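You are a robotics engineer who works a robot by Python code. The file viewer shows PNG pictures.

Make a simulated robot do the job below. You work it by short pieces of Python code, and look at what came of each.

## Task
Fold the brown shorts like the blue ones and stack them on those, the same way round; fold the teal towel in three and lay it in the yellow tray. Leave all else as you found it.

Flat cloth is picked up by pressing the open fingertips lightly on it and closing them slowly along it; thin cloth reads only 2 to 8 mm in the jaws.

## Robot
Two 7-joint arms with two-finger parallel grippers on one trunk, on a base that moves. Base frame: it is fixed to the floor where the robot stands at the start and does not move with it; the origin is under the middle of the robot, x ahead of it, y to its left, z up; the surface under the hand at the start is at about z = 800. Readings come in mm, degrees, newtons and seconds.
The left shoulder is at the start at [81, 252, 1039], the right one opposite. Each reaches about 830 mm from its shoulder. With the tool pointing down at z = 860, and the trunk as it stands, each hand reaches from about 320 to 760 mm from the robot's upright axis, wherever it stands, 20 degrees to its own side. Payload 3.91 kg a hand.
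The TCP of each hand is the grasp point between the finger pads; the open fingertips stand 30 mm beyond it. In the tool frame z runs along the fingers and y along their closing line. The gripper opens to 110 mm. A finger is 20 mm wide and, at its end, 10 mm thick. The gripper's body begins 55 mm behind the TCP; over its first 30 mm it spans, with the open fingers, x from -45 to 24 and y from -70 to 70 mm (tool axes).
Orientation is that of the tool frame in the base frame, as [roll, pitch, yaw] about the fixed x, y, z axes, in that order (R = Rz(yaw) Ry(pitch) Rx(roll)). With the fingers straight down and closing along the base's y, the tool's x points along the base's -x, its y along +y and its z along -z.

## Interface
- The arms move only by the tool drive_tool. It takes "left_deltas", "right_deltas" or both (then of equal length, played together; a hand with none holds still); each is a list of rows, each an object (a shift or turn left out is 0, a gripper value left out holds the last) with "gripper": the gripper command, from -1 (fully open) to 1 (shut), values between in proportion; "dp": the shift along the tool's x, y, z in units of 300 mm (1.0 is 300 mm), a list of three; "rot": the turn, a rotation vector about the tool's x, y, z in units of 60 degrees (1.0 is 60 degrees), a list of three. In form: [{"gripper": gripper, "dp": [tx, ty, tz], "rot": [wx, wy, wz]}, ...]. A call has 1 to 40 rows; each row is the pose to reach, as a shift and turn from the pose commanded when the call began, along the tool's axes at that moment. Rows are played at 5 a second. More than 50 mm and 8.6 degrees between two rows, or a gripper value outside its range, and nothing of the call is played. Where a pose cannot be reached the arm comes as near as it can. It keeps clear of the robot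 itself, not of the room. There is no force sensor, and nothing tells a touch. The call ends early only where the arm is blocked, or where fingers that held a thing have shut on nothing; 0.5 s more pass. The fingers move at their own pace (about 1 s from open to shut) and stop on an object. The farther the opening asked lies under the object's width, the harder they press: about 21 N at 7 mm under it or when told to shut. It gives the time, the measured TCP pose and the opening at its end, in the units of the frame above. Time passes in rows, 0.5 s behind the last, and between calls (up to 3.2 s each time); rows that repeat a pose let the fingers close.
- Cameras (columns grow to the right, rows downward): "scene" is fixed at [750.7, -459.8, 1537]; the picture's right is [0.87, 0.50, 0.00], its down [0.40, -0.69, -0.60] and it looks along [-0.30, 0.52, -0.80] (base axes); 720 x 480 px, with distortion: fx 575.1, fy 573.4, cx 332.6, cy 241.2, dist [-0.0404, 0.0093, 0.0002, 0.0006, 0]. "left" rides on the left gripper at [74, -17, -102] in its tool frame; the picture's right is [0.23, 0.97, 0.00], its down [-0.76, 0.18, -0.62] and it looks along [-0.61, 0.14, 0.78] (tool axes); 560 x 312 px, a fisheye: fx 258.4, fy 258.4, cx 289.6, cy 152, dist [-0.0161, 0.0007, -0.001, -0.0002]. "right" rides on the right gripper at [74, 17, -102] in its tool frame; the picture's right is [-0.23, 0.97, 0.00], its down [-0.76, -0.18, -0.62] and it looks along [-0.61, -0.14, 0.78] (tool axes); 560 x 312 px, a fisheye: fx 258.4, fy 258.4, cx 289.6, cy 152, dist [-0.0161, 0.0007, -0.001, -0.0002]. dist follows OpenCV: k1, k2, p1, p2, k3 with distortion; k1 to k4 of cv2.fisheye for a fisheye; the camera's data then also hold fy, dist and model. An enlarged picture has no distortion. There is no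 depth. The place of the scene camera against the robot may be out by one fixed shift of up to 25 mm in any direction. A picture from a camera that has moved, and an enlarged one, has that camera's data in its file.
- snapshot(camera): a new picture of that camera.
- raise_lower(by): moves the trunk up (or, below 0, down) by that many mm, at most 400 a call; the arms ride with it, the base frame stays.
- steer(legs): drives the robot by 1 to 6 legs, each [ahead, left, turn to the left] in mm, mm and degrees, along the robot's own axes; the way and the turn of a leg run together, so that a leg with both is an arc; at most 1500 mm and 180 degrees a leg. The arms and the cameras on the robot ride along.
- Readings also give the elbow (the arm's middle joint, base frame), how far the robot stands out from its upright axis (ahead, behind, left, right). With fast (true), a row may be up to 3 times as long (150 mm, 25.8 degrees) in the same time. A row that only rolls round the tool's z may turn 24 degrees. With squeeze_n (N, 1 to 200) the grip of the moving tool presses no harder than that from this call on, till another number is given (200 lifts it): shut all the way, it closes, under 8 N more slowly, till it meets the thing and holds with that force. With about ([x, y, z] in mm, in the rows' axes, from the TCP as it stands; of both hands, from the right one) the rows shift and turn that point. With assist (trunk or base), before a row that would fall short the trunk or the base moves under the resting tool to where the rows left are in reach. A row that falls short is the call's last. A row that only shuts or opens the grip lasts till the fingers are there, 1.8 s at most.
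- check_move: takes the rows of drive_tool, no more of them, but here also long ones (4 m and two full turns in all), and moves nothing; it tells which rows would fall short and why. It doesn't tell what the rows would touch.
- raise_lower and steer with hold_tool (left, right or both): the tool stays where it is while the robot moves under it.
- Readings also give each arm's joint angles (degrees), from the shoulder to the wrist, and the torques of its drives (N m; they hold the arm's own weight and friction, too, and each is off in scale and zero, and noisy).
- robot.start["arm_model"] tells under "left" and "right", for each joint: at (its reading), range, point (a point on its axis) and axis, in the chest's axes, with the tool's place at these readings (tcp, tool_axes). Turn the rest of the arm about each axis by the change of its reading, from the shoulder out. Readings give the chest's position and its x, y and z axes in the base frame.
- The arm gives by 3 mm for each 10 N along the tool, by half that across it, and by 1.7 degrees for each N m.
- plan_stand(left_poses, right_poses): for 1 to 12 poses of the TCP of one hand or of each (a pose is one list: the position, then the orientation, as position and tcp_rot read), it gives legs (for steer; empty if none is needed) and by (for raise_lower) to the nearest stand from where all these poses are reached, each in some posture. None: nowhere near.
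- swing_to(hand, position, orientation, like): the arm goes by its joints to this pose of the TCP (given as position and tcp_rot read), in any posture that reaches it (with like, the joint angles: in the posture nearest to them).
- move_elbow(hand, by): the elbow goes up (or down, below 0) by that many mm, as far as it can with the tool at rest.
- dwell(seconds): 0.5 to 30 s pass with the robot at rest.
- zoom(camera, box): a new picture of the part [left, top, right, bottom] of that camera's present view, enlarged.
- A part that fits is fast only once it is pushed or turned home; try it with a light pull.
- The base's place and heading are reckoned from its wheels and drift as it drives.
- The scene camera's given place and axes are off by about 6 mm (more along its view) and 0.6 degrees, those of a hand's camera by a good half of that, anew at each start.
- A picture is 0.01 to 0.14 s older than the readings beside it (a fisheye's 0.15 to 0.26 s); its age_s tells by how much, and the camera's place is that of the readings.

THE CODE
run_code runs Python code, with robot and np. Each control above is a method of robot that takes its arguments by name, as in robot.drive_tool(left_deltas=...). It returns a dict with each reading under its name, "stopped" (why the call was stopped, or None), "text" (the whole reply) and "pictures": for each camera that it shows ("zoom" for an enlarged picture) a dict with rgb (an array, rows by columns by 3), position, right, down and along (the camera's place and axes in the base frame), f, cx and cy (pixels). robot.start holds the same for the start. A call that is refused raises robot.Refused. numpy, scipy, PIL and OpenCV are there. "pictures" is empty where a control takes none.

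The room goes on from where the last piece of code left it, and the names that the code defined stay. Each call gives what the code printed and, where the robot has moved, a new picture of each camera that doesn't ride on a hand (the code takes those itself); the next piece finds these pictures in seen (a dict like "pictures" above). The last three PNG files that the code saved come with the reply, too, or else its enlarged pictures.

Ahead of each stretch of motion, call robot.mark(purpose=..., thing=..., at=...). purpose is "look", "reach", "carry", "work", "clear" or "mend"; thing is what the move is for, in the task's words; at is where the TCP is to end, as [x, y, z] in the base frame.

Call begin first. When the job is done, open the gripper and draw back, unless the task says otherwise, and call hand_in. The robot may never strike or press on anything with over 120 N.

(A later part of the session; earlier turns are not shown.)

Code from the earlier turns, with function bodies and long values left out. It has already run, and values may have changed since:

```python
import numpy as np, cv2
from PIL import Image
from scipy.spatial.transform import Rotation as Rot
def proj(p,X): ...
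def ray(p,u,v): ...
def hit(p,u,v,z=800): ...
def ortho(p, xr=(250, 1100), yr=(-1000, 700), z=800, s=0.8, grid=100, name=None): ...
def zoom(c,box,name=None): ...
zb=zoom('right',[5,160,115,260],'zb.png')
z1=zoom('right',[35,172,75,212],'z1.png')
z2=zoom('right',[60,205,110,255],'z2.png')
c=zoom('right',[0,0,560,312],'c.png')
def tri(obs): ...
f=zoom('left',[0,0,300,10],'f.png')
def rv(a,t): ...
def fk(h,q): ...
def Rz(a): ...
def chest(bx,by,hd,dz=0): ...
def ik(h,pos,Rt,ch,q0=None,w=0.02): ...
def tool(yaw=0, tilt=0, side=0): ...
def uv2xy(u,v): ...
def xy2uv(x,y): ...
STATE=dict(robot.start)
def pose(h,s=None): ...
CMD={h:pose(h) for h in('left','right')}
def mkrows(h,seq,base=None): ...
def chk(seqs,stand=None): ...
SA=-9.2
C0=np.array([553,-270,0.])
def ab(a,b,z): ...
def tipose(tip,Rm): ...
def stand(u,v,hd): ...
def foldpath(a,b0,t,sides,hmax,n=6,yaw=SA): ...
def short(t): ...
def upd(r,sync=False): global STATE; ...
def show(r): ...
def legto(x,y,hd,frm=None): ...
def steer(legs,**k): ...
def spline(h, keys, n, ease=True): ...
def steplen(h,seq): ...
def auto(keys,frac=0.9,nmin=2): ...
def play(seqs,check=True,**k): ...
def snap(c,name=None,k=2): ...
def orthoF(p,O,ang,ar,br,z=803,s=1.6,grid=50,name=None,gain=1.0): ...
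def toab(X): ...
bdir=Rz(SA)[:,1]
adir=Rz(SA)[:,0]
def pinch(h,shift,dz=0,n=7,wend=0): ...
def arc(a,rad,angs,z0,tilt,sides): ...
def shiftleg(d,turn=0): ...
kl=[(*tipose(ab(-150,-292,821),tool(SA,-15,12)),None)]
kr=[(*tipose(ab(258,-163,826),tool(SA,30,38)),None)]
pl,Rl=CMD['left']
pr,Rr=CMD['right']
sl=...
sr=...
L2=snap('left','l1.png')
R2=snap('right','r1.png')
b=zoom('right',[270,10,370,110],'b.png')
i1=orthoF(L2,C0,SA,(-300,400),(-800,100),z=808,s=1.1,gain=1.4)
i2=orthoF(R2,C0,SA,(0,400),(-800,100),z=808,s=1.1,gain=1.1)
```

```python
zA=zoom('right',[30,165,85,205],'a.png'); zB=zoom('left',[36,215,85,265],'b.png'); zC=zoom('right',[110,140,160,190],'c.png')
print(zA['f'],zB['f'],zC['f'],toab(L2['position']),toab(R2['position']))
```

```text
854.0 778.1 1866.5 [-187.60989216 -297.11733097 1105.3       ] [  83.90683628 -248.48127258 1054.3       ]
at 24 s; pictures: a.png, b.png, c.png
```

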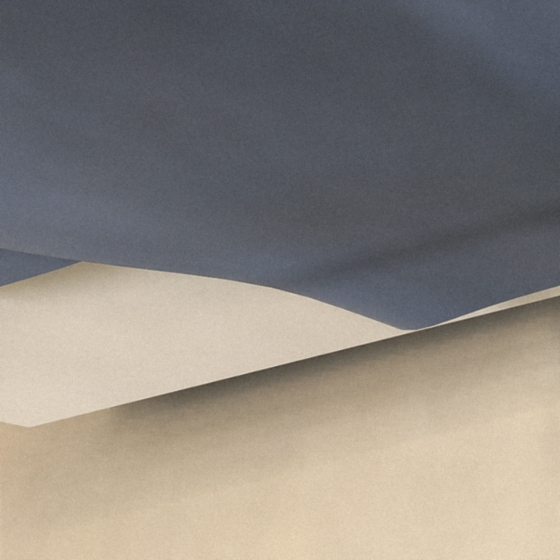

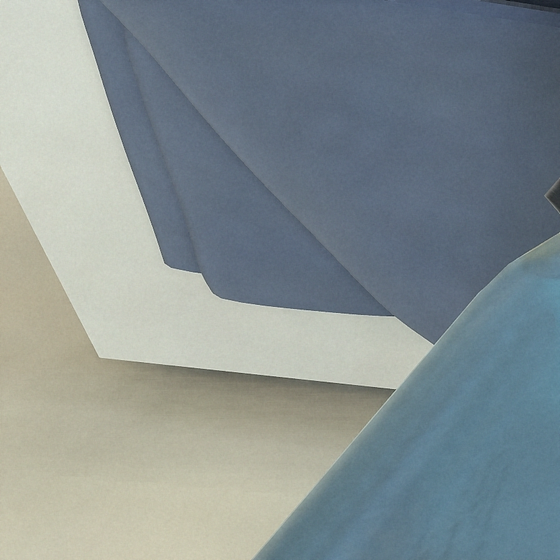

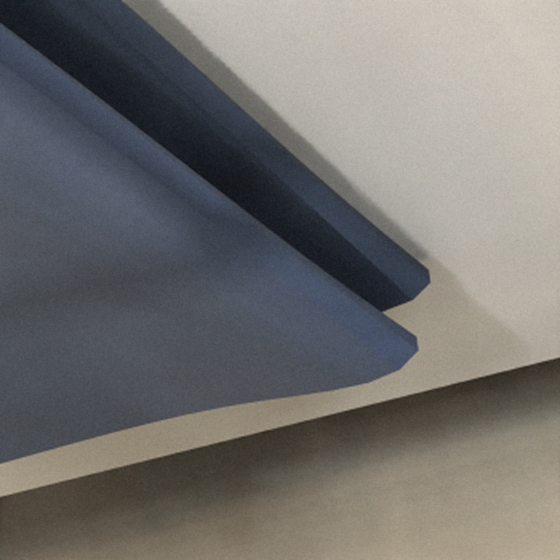

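```python
def shifted(p,d): q=dict(p); q['position']=p['position']+d; return q
dd=2*adir+19*bdir
y1=shifted(z1,dd); y2=shifted(z2,dd); yb=shifted(zb,dd)
def T(n,obs): X,e=tri(obs); print(n,toab(X).round(0),e); return X
T('table corner',[(zB,100,357),(zA,31,427),(y1,127,543)])
T('table corner LR',[(zB,100,357),(zA,31,427)])
T('hem top',[(zB,215,297),(y1,92,494)])
T('hem bottom',[(zB,165,265),(y1,35,476)])
T('waist outer',[(zA,412,329),(y2,120,343)])
T('waist centre top',[(zC,417,345),(y2,451,328)])
T('waist centre bottom',[(zC,430,277),(y2,471,298)])
for z in (815,822,830): print(z,'hem',toab(hit(zB,215,297,z)).round(0),toab(hit(y1,92,494,z)).round(0),'loop',toab(hit(y1,281,246,z)).round(0),'fold right end',toab(hit(L2,28,172,z)).round(0),toab(hit(yb,46,49,z)).round(0))
```

```text
table corner [ 336. -827.  813.] [1.2, 6.9, 8.0]
table corner LR [ 326. -819.  820.] [1.5, 1.5]
hem top [ 270. -751.  821.] [0.3, 0.3]
hem bottom [ 255. -770.  818.] [0.7, 0.7]
waist outer [ 319. -629.  839.] [8.7, 8.7]
waist centre top [ 355. -473.  813.] [7.5, 7.5]
waist centre bottom [ 356. -474.  795.] [6.8, 6.8]
815 hem [ 279. -760.  815.] [ 280. -770.  815.] loop [  96. -484.  815.] fold right end [  72. -740.  815.] [  83. -771.  815.]
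822 hem [ 267. -749.  822.] [ 268. -748.  822.] loop [  88. -469.  822.] fold right end [  66. -730.  822.] [  76. -749.  822.]
830 hem [ 255. -736.  830.] [ 255. -724.  830.] loop [  80. -451.  830.] fold right end [  59. -717.  830.] [  67. -724.  830.]
at 24 s; pictures: none, as the robot has not moved
```

```python
wl=zoom('left',[0,0,560,312],'a.png'); wl2=zoom('left',[60,0,200,20],'b.png'); wr=zoom('right',[0,0,560,312],'c.png')
print(wl['f'],wl2['f'])
```

```text
130.6 471.9
at 24 s; pictures: a.png, b.png, c.png
```

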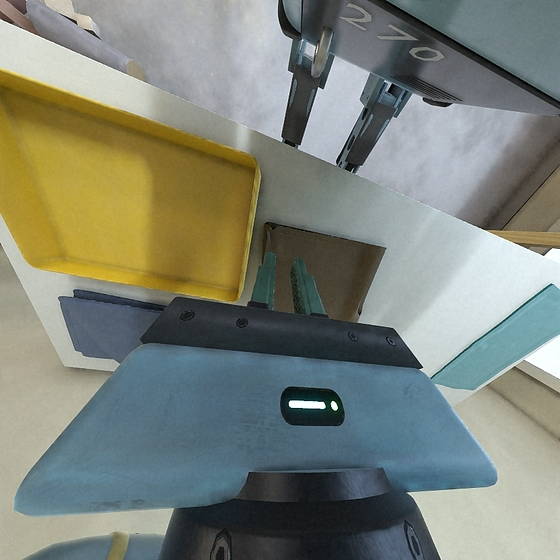

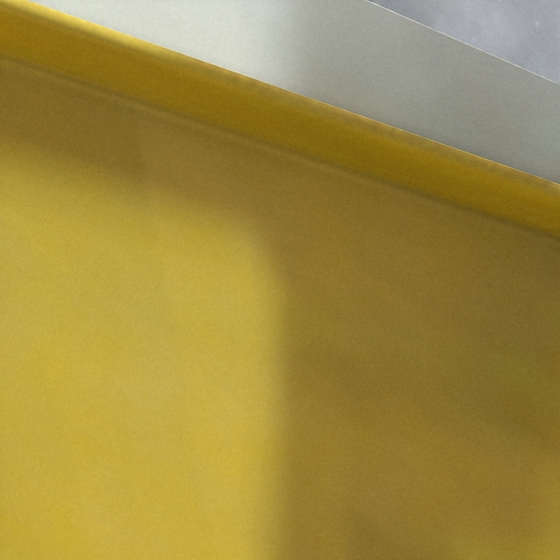

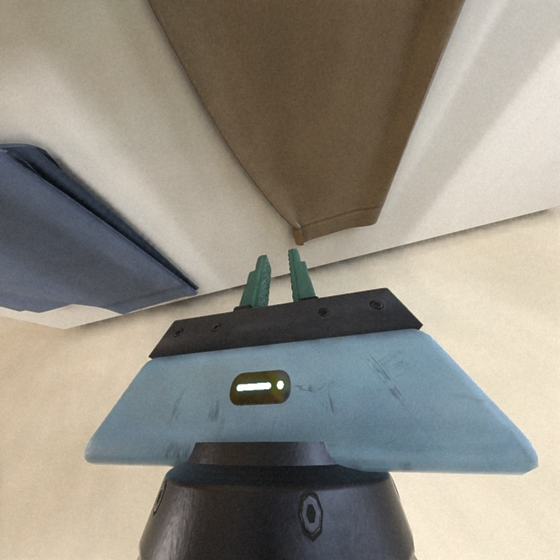

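```python
Image.fromarray(wl['rgb'][:130,:220]).resize((1100,650),Image.LANCZOS).save('a.png')
w3=zoom('left',[20,0,150,60],'b.png'); print(w3['f'],w3['cx'],w3['cy'])
Image.fromarray(c['rgb'][40:160,:160]).resize((960,720),Image.LANCZOS).save('c.png') if isinstance(c,dict) else None
for (u,v) in [(135,62),(100,38),(70,8),(140,75),(285,60),(420,100),(300,150),(355,172)]:
    print((u,v),[ (z,xy2uv(*hit(wl,u,v,z)[:2]).round(0).tolist()) for z in (0,450,700,800,900)])
```

```text
324.7 696.1 696.1
(135, 62) [(0, [-88.0, -1306.0]), (450, [124.0, -955.0]), (700, [243.0, -761.0]), (800, [290.0, -683.0]), (900, [337.0, -605.0])]
(100, 38) [(0, [-115.0, -1451.0]), (450, [108.0, -1042.0]), (700, [233.0, -814.0]), (800, [283.0, -723.0]), (900, [332.0, -632.0])]
(70, 8) [(0, [-166.0, -1557.0]), (450, [79.0, -1104.0]), (700, [214.0, -853.0]), (800, [269.0, -752.0]), (900, [323.0, -652.0])]
(140, 75) [(0, [-49.0, -1287.0]), (450, [148.0, -944.0]), (700, [257.0, -754.0]), (800, [301.0, -678.0]), (900, [345.0, -602.0])]
(285, 60) [(0, [-346.0, -579.0]), (450, [-28.0, -525.0]), (700, [148.0, -494.0]), (800, [219.0, -482.0]), (900, [289.0, -470.0])]
(420, 100) [(0, [-469.0, 238.0]), (450, [-101.0, -40.0]), (700, [103.0, -195.0]), (800, [185.0, -257.0]), (900, [267.0, -318.0])]
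(300, 150) [(0, [-30.0, -377.0]), (450, [159.0, -405.0]), (700, [264.0, -420.0]), (800, [306.0, -426.0]), (900, [348.0, -433.0])]
(355, 172) [(0, [-40.0, 32.0]), (450, [153.0, -162.0]), (700, [261.0, -270.0]), (800, [303.0, -313.0]), (900, [346.0, -357.0])]
at 24 s; pictures: a.png, b.png, c.png
```

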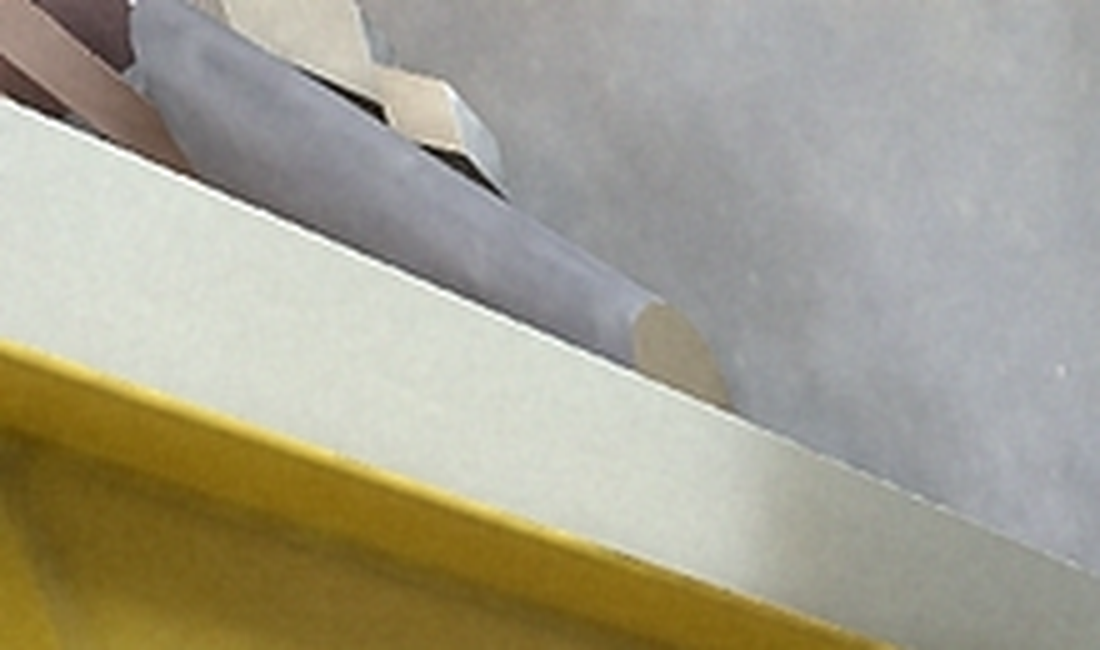

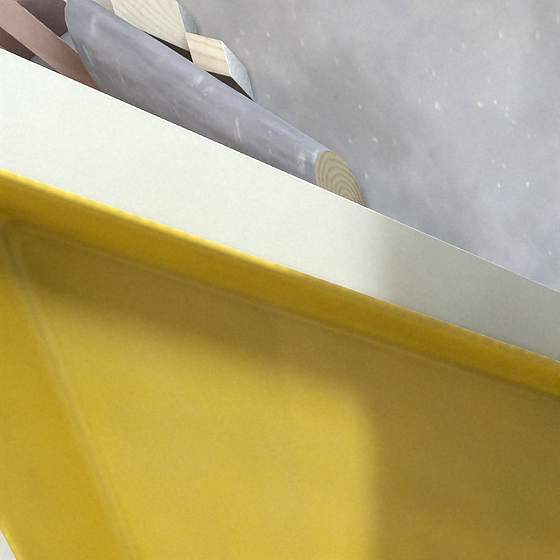

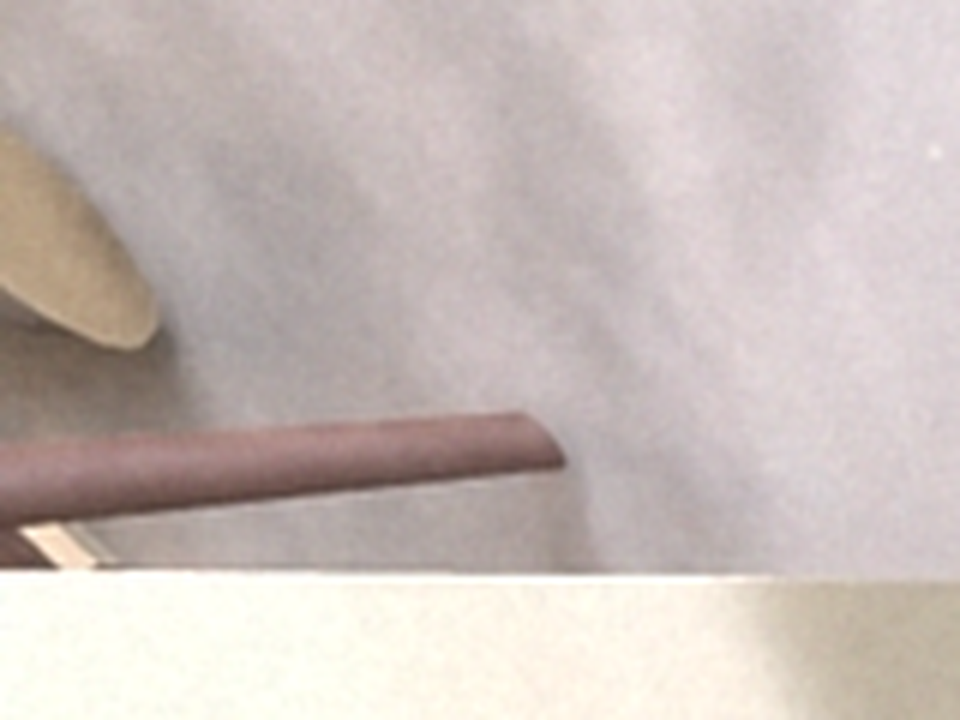

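```python
cc=shifted(c,dd)
n2=np.cross(ray(w3,15,0),ray(w3,88,78))
for (u,v) in [(92,113.5),(50,116),(0,120)]:
    w=ray(cc,u,v); t=((w3['position']-cc['position'])@n2)/(w@n2); X=cc['position']+t*w; print(xy2uv(*X[:2]).round(0),X[2].round(0))
print('log end',[ (xy2uv(*X[:2]).round(0),X[2],e) for X,e in [tri([(cc,12,80),(w3,342,185)])]])
def ptool(h,out=0,inw=0,ang=SA):
    # closing along the a axis, camera on the outer side; out: fingers lean away from the robot; inw: fingers lean to the other hand
    y=90 if h=='right' else -90
    return Rz(ang)@Rot.from_euler('y',-out,degrees=True).as_matrix()@tool(y,inw)
def both(a,bl,br,z,out,inw=0): return {'left':tipose(ab(a,bl,z),ptool('left',out,inw)),'right':tipose(ab(a,br,z),ptool('right',out,inw))}
def chk2(lst,st=None): return chk({h:[x[h] for x in lst] for h in('left','right')},st)['text']
print(chk2([both(27,-35,-250,900,0),both(27,-35,-250,805,0),both(27,-35,-250,1000,10),both(100,-35,-250,1100,30)]))
for v in (-620,-660,-700,-740):
  for inw in (0,15):
    print(v,inw,short(chk2([both(100,-497,-712,1100,30,inw),both(325,-497,-712,1090,50,inw),both(280,-497,-712,1020,55,inw),both(100,-497,-712,855,60,inw)],stand(150,v,3))))
```

```text
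[ -3006. -13186.] -13424.0
[ -126. -2411.] -1057.0
[  138. -1430.] 65.0
log end [(array([   -7., -1249.]), np.float64(49.4), [18.5, 18.5])]
right hand would fall short: row 1, 2, 3, 4 (row 1: joint 7 at its end (1 is at the shoulder); short by 54.0 mm and 31.0 degrees; another posture of the arm reaches the last pose; with assist the robot looks for a place from which the rows are in reach)
-620 0 left hand would fall short: row 2 (row 2: the arm would meet the robot's body; short by 59.0 mm and 5.0 degrees; another posture of the
-620 15 right hand would fall short: row 1, 2, 3, 4 (row 1: joint 7 at its end (1 is at the shoulder); short by 129.0 mm and 47.0 degrees; anot
-660 0 left hand would fall short: row 2 (row 2: the arm would meet the robot's body; short by 14.0 mm and 1.0 degrees; another posture of the
-660 15 right hand would fall short: row 1, 2, 3, 4 (row 1: joint 7 at its end (1 is at the shoulder); short by 110.0 mm and 45.0 degrees; anot
-700 0 right hand would fall short: row 1, 2, 3, 4 (row 1: joint 7 at its end (1 is at the shoulder); short by 89.0 mm and 41.0 degrees; anoth
-700 15 right hand would fall short: row 1, 2, 3, 4 (row 1: joint 7 at its end (1 is at the shoulder); short by 94.0 mm and 43.0 degrees; anoth
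-740 0 right hand would fall short: row 1, 2, 3, 4 (row 1: joint 7 at its end (1 is at the shoulder); short by 78.0 mm and 40.0 degrees; anoth
-740 15 right hand would fall short: row 1, 2, 3, 4 (row 1: joint 7 at its end (1 is at the shoulder); short by 82.0 mm and 41.0 degrees; anoth
at 24 s; pictures: scene
```

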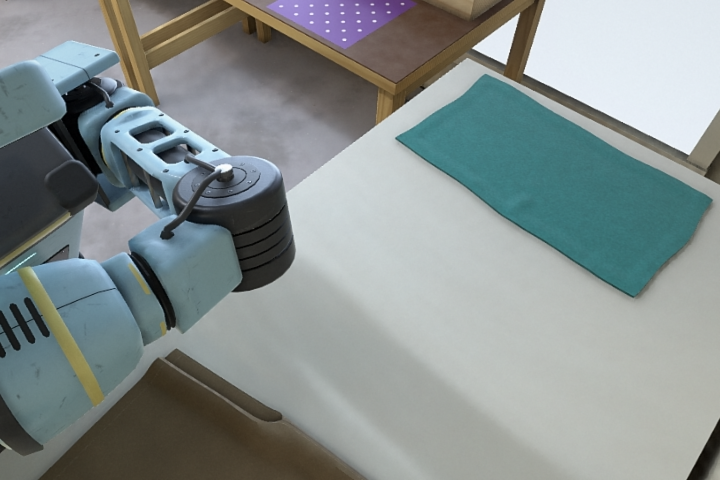

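```python
bb=b if isinstance(b,dict) else None
print('table leg?',xy2uv(*hit(f,35,92,0)[:2]).round(0), 'bar in f',proj(f,np.array([[-132,-1006,0],[-18,-1000,410.]])).round(0))
def ptool(h,out=0,inw=0,ang=SA,y=None):
    y=YAW[h] if y is None else y
    sgn=1 if h=='right' else -1
    return Rz(ang)@Rot.from_euler('y',-out,degrees=True).as_matrix()@Rot.from_euler('x',sgn*inw,degrees=True).as_matrix()@tool(y)
bx,by,bh=STATE['robot x, y, heading']
for h,b0,b1 in (('left',-35,-497),('right',-250,-712)):
  for y in (90,-90):
    q=np.array(STATE[h+'_joint angles']); print(h,y)
    p0,R0=CMD[h]
    path=[(tipose(ab(27,b0,900),tool(SA+y*s)),chest(bx,by,bh)) for s in (0.3,0.6,1)]
    path+=[(tipose(ab(27,b0,805),ptool(h,0,0,y=y)),chest(bx,by,bh)),(tipose(ab(100,b0,1100),ptool(h,30,0,y=y)),chest(bx,by,bh))]
    path+=[(tipose(ab(a_,b1,z_),ptool(h,o_,0,y=y)),chest(*stand(150,-670,0))) for a_,z_,o_ in [(100,1100,30),(325,1090,50),(280,1020,55),(100,855,60)]]
    for i,(ps,ch) in enumerate(path):
        q,e,el=ik(h,ps[0],ps[1],ch,q)
        if i>=2: print('   ',q.round(0),round(e,1),el[2].round(0))
```

```text
table leg? [ 382. -903.] bar in f [[ -197.  -293.]
 [-1785. -1319.]]
left 90
    [140.  38. -96. 108. 103. -90. 160.] 0.0 1114.0
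    [ 131.   38. -102.  110.   93.  -81.  162.] 0.0 1069.0
    [157.  35. -89. 100.  93. -93. 156.] 0.0 1199.0
    [157.  16. -90.  86.  92. -93. 163.] 0.0 1217.0
    [ 146.    0. -100.   40.   76.  -65.  139.] 0.0 1162.0
    [ 145.   12. -105.   73.   60.  -65.  165.] 0.0 1151.0
    [  96.   19.  -75.  117.    6. -102.  169.] 0.0 894.0
left -90
    [131.  38. -85. 108.  99. -97. -18.] 0.0 1079.0
    [123.  38. -91. 110.  89. -89. -18.] 0.0 1033.0
    [150.  34. -79. 100.  88. -99. -24.] 0.0 1172.0
    [150.  16. -82.  86.  86. -99. -17.] 0.0 1191.0
    [143.   0. -92.  40.  69. -68. -42.] 0.0 1151.0
    [140.  13. -96.  73.  54. -70. -18.] 0.0 1127.0
    [ 126.   19. -106.  117.   27.  -93.   19.] 0.0 1044.0
right 90
    [ 126.   22.  -79.  109.  -90.  102. -169.] 64.9 1060.0
    [ 145.   18. -118.  113.  -90.   64. -169.] 56.2 1146.0
    [ 167.   21. -102.  108.  -93.   79. -169.] 77.9 1255.0
    [ 167.   35. -109.  115. -104.   75. -169.] 113.1 1231.0
    [ 165.   13. -144.   76. -121.   26. -169.] 76.7 1240.0
    [ 165.   16. -144.   86. -123.   30. -169.] 31.2 1237.0
    [ 155.   29. -142.  126. -160.   62. -144.] 0.0 1175.0
right -90
    [142.  22. -99. 100. -74.  86. -16.] 0.0 1135.0
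    [ 134.   22. -105.  101.  -83.   77.  -13.] 0.0 1088.0
    [160.  21. -93.  92. -84.  88. -20.] 0.0 1229.0
    [158.  35. -94.  93. -85.  87. -36.] 0.0 1202.0
    [146.  14. -99.  47. -98.  59. -56.] 0.0 1158.0
    [ 142.   28. -102.   78. -118.   55.  -30.] 0.0 1133.0
    [ 124.   46. -105.  126. -161.   73.    4.] 0.0 1034.0
at 24 s; pictures: none, as the robot has not moved
```

```python
YAW={'left':-90,'right':-90}
mid={h:tipose(ab(0,b_,930),tool(SA-45)) for h,b_ in(('left',-80),('right',-280))}
print(chk2([mid,both(27,-35,-250,880,0),both(27,-35,-250,805,0),both(27,-35,-250,1000,10),both(100,-35,-250,1100,30)]))
for v,hd in [(-620,-5),(-620,-10),(-650,0),(-650,-5),(-650,-10),(-680,0),(-680,-5),(-710,0)]:
    print(v,hd,short(chk2([both(100,-497,-712,1100,30),both(325,-497,-712,1090,50),both(280,-497,-712,1020,55),both(100,-497,-712,855,60),both(40,-497,-712,880,55)],stand(150,v,hd))))
```

```text
every row is in reach
-620 -5 OK
-620 -10 right hand would fall short: row 2 (row 2: the arm is stretched; short by 12.0 mm and 1.0 degrees; another posture of the arm reaches t
-650 0 OK
-650 -5 OK
-650 -10 right hand would fall short: row 2 (row 2: the arm is stretched; short by 18.0 mm and 2.0 degrees; the last pose is in reach with the t
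-680 0 OK
-680 -5 OK
-710 0 OK
at 24 s; pictures: scene
```

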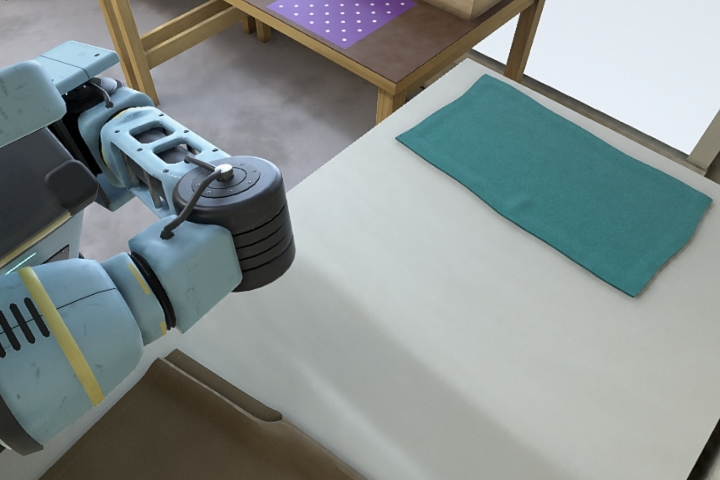

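```python
g=both(27,-40,-248,885,0)
kl=[(*tipose(ab(-70,-130,950),tool(SA-35,-5)),60),(*g['left'],88)]
kr=[(*tipose(ab(120,-255,935),tool(SA-40,5)),60),(*g['right'],88)]
robot.mark(purpose='reach',thing='brown shorts',at=g['left'][0].tolist())
r=play(auto({'left':kl,'right':kr}))
L2=snap('left','l1.png'); R2=snap('right','r1.png')
i1=orthoF(L2,C0,SA,(-220,320),(-400,100),z=812,s=1.4,gain=1.4); i2=orthoF(R2,C0,SA,(-220,320),(-500,0),z=812,s=1.4,gain=1.2)
Image.fromarray(np.hstack([i1,i2])).save('c.png')
```

```text
t 27.9 stopped None base [64.3, -371.6, -10.0] chest [128.4, -382.9, 1049.7]
  left tcp [ 573.7 -313.9  914.8] err [ 0.4 -0.1 -0.2] rot err [ 0.1  0.1 -0.1] tip [ 573.7 -313.8  884.8] w 89.0 
     q [127.5, 36.3, -83.3, 107.2, 95.7, -97.7, -17.6] tq [16.87, -0.67, 8.39, -0.04, 0.01, -0.04, 0.13] elbow [500.1, -18.0, 1061.1]
  right tcp [ 539.7 -519.3  914.7] err [-0.3 -0.2 -0.3] rot err [-0.  -0.1 -0.2] tip [ 539.8 -519.3  884.7] w 89.2 
     q [137.3, 22.8, -95.6, 99.9, -77.8, 87.6, -14.5] tq [16.45, -0.2, 8.2, -0.84, 0.05, 0.01, -0.01] elbow [387.9, -788.0, 1110.9]
at 28 s; pictures: scene, l1.png, r1.png, c.png
```

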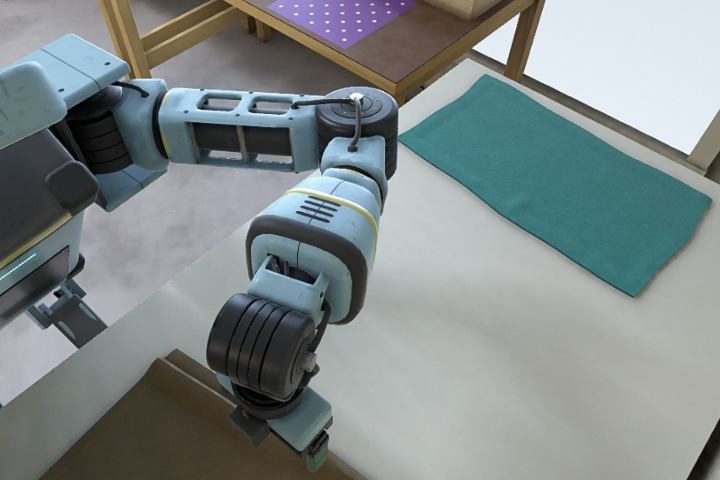

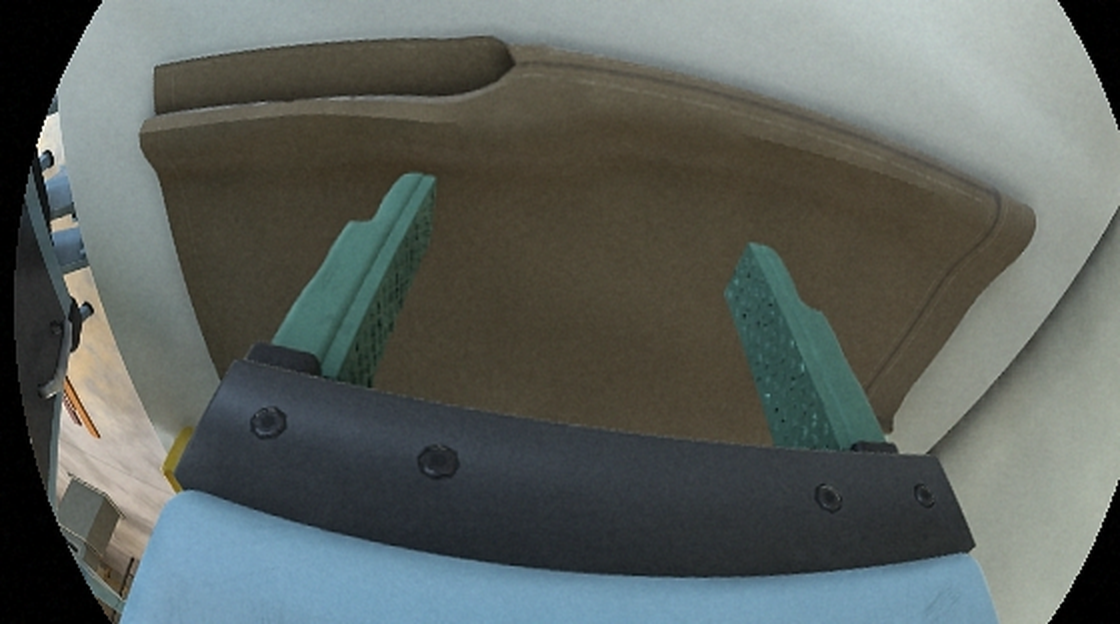

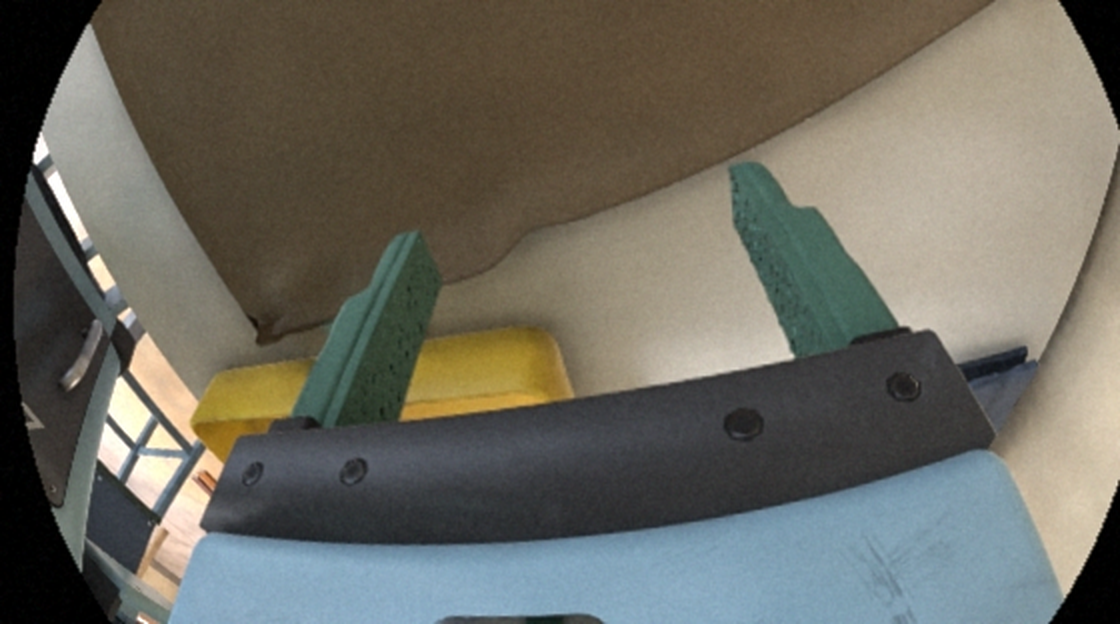

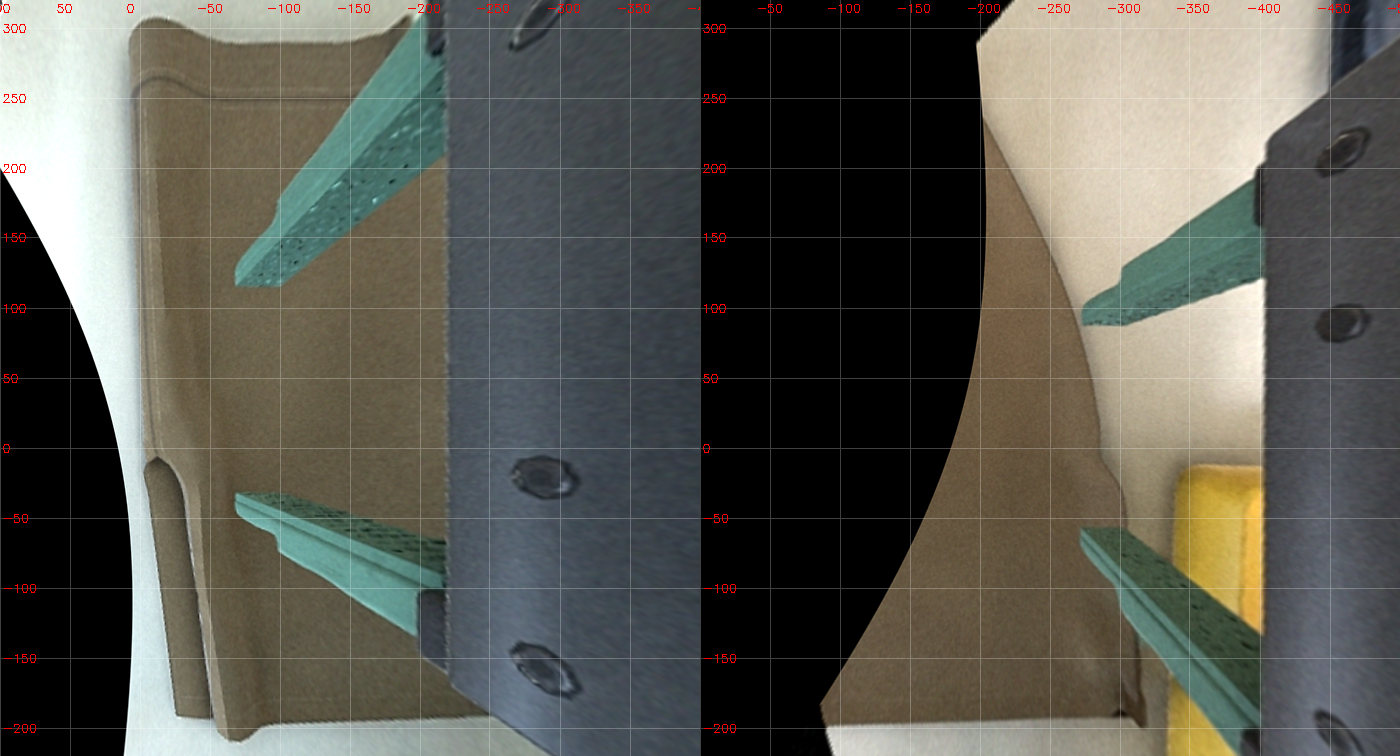

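```python
g=both(27,-45,-248,803,0)
robot.mark(purpose='reach',thing='brown shorts',at=g['left'][0].tolist())
r=play(auto({h:[(*g[h],88)] for h in g},nmin=6))
```

```text
t 30.0 stopped None base [64.3, -371.6, -10.0] chest [127.7, -382.6, 1049.8]
  left tcp [ 571.7 -319.   835.1] err [-0.8 -0.3  2.1] rot err [ 0.2 -0.  -0.1] tip [ 571.7 -318.9  805.1] w 88.6 
     q [119.3, 36.0, -87.1, 108.2, 86.8, -91.6, -17.0] tq [15.28, 0.01, 6.87, 0.8, 0.02, 0.06, 0.04] elbow [501.2, -19.2, 1019.0]
  right tcp [ 539.6 -519.2  837.7] err [-0.4 -0.1  4.7] rot err [-0.  -0.3 -0.2] tip [ 539.8 -519.2  807.7] w 87.5 
     q [130.0, 22.6, -99.8, 101.0, -85.8, 81.7, -13.1] tq [12.66, -1.11, 4.76, 0.68, 0.0, -0.3, 0.08] elbow [394.8, -787.9, 1068.8]
at 30 s; pictures: scene
```

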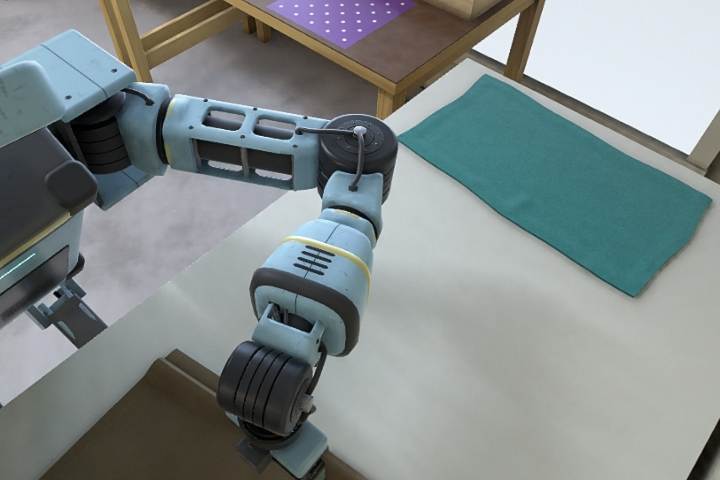

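```python
robot.mark(purpose='work',thing='brown shorts',at=CMD['left'][0].tolist())
r=play({'left':pinch('left',[0,0,0],dz=-1.5,n=12),'right':pinch('right',[0,0,0],n=12)})
L2=snap('left','l1.png'); R2=snap('right','r1.png')
```

```text
t 33.7 stopped None base [64.3, -371.6, -10.0] chest [127.3, -382.8, 1050.7]
  left tcp [ 571.7 -319.8  836.5] err [-0.8 -1.1  5. ] rot err [-0.2  0.1 -0. ] tip [ 571.6 -319.9  806.5] w 9.8 
     q [119.8, 36.0, -87.6, 108.0, 87.3, -91.0, -17.1] tq [13.18, 0.15, 5.23, -0.05, -0.35, -0.03, 0.06] elbow [501.1, -19.1, 1022.0]
  right tcp [ 539.7 -518.5  838. ] err [-0.3  0.6  5. ] rot err [ 0.1 -0.4 -0.2] tip [ 539.9 -518.4  808. ] w 10.7 
     q [130.5, 22.5, -100.6, 101.0, -85.5, 80.7, -13.2] tq [12.67, -0.79, 4.62, 1.19, 0.41, 0.05, 0.02] elbow [395.3, -788.0, 1072.9]
at 34 s; pictures: scene, l1.png, r1.png
```

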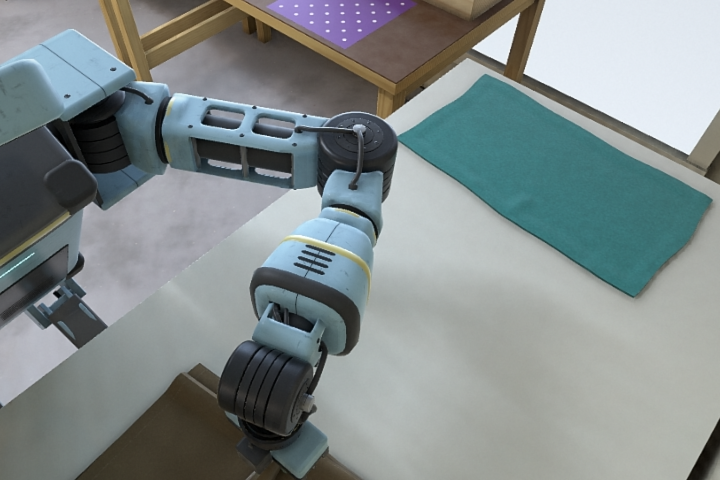

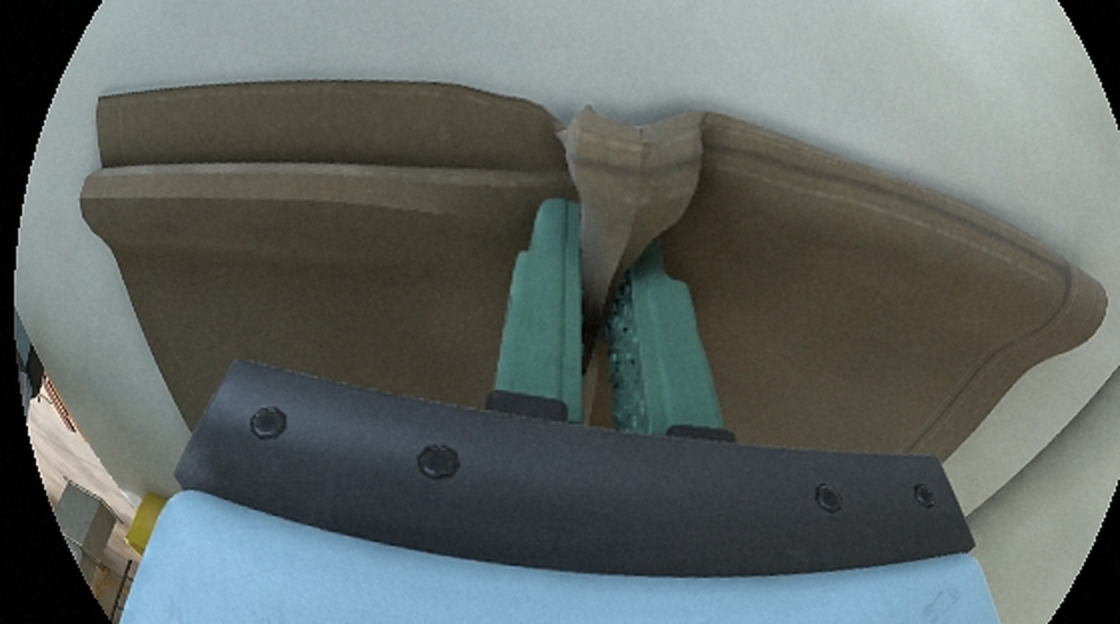

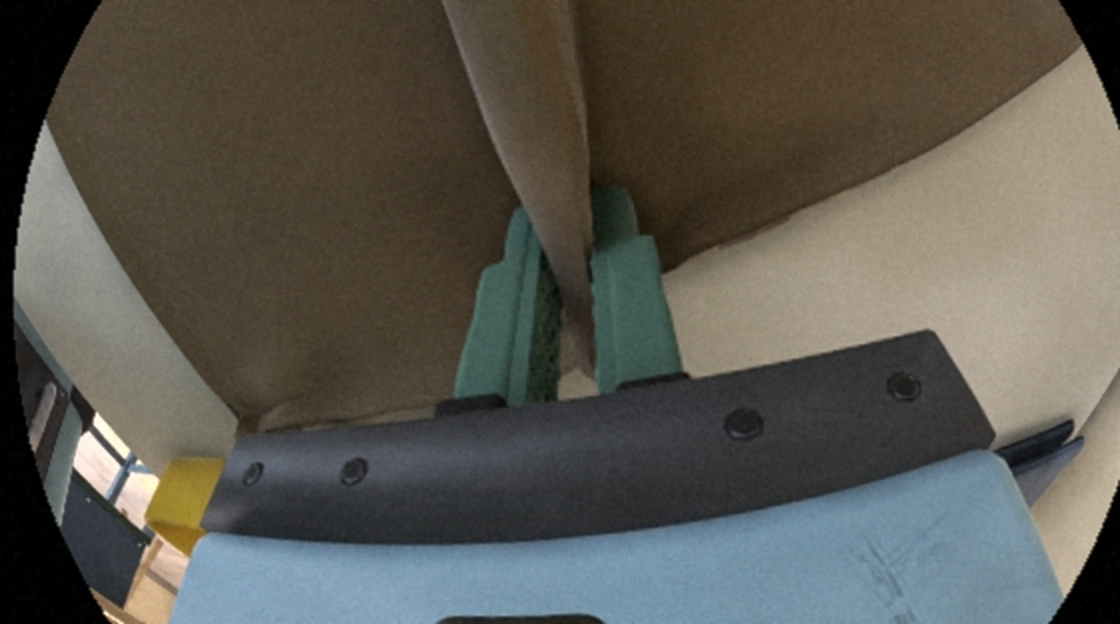

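```python
ks=[both(27,-45,-248,900,0),both(35,-45,-249,1030,5),both(90,-45,-249,1110,25)]
robot.mark(purpose='carry',thing='brown shorts',at=ks[-1]['left'][0].tolist())
r=play(auto({h:[(*k[h],None) for k in ks] for h in('left','right')},nmin=14))
L2=snap('left','l1.png'); R2=snap('right','r1.png')
```

```text
t 37.3 stopped None base [64.3, -371.6, -10.0] chest [128.8, -382.8, 1050.1]
  left tcp [ 622.2 -327.5 1137.1] err [ 0.1 -0.7 -0.1] rot err [ 0.  -0.  -0.2] tip [ 634.7 -329.6 1109.9] w 7.6 
     q [153.0, 31.2, -81.6, 94.6, 94.6, -100.6, -25.2] tq [16.76, 0.31, 7.79, -2.58, -0.79, 0.07, 0.09] elbow [470.2, -38.9, 1190.1]
  right tcp [ 590.1 -528.2 1137.1] err [ 0.6 -0.  -0.1] rot err [ 0.   0.2 -0.1] tip [ 602.5 -530.2 1109.9] w 8.5 
     q [156.5, 19.5, -86.7, 87.0, -82.5, 96.0, -22.6] tq [15.75, 1.28, 6.96, -2.32, -0.59, -0.02, 0.09] elbow [353.2, -763.1, 1216.1]
at 38 s; pictures: scene, l1.png, r1.png
```

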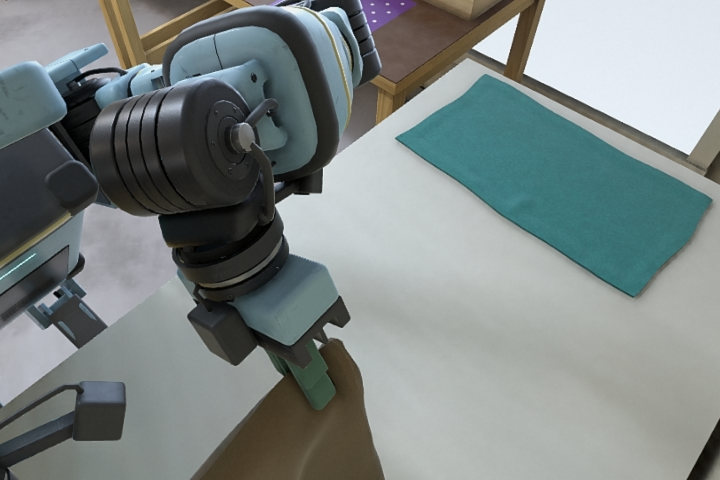

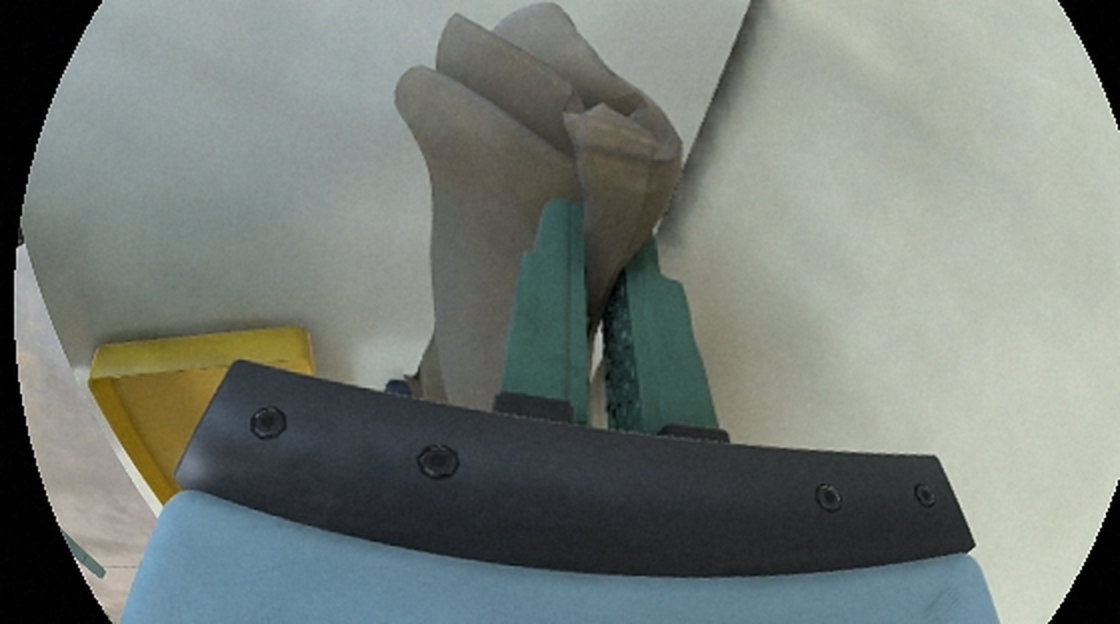

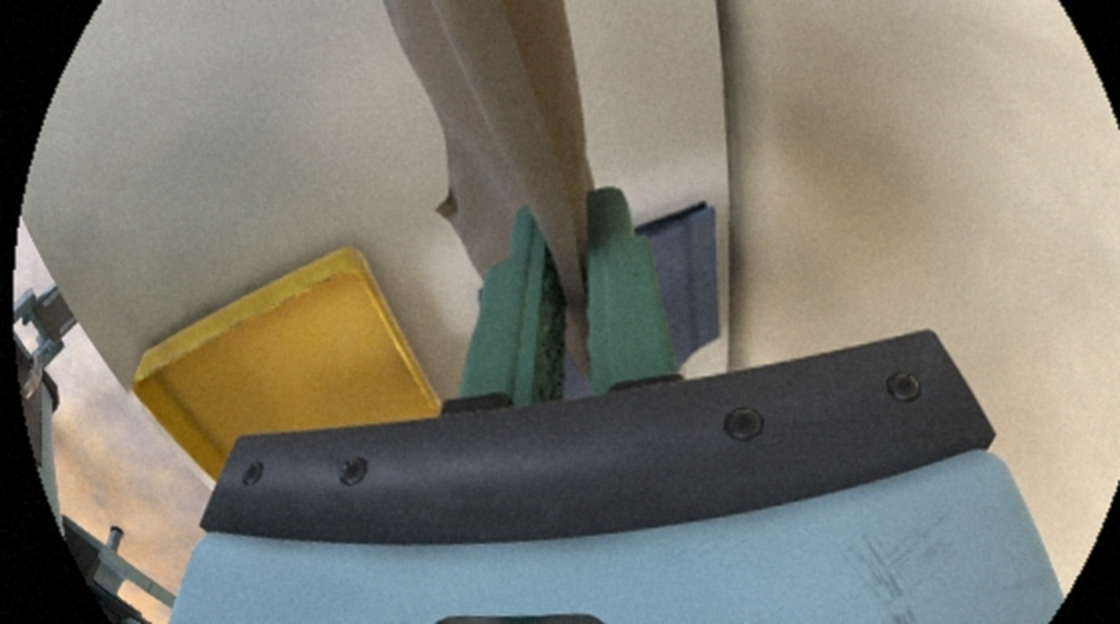

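```python
B2=stand(150,-645,-3)
robot.mark(purpose='carry',thing='brown shorts',at=ab(90,-400,1137).tolist())
r=steer([legto(*B2)])
for h in CMD: print(h,toab(CMD[h][0]+30*CMD[h][1][:,2]).round(0))
print(xy2uv(*STATE['robot x, y, heading'][:2]))
L3=snap('left','l1.png'); R3=snap('right','r1.png')
i1=orthoF(L3,C0,SA,(-100,400),(-850,-350),z=833,s=1.4,gain=1.2); i2=orthoF(R3,C0,SA,(-100,400),(-900,-400),z=833,s=1.4,gain=1.2)
Image.fromarray(np.hstack([i1,i2])).save('c.png')
```

```text
t 40.9 stopped None base [1.2, -649.7, -17.0] chest [60.3, -674.6, 1050.1]
  left tcp [ 557.1 -677.3 1137.4] err [0. 0. 0.] rot err [0. 0. 0.] tip [ 569.3 -680.8 1110.2] w 7.6 
     q [153.0, 31.2, -81.6, 94.5, 94.5, -100.6, -25.3] tq [17.27, 0.62, 7.45, -3.14, -0.75, -0.14, 0.02] elbow [440.1, -372.1, 1190.0]
  right tcp [ 501.4 -873.  1136.9] err [0. 0. 0.] rot err [0. 0. 0.] tip [ 513.5 -876.4 1109.7] w 8.5 
     q [156.4, 19.5, -86.7, 87.1, -82.5, 96.0, -22.6] tq [15.97, 0.73, 7.03, -2.56, -0.6, 0.1, 0.07] elbow [238.8, -1078.3, 1215.9]
left [  82. -403. 1110.]
right [  58. -605. 1110.]
[ 150.6311289  -631.99825396]
at 42 s; pictures: scene, l1.png, r1.png, c.png
```

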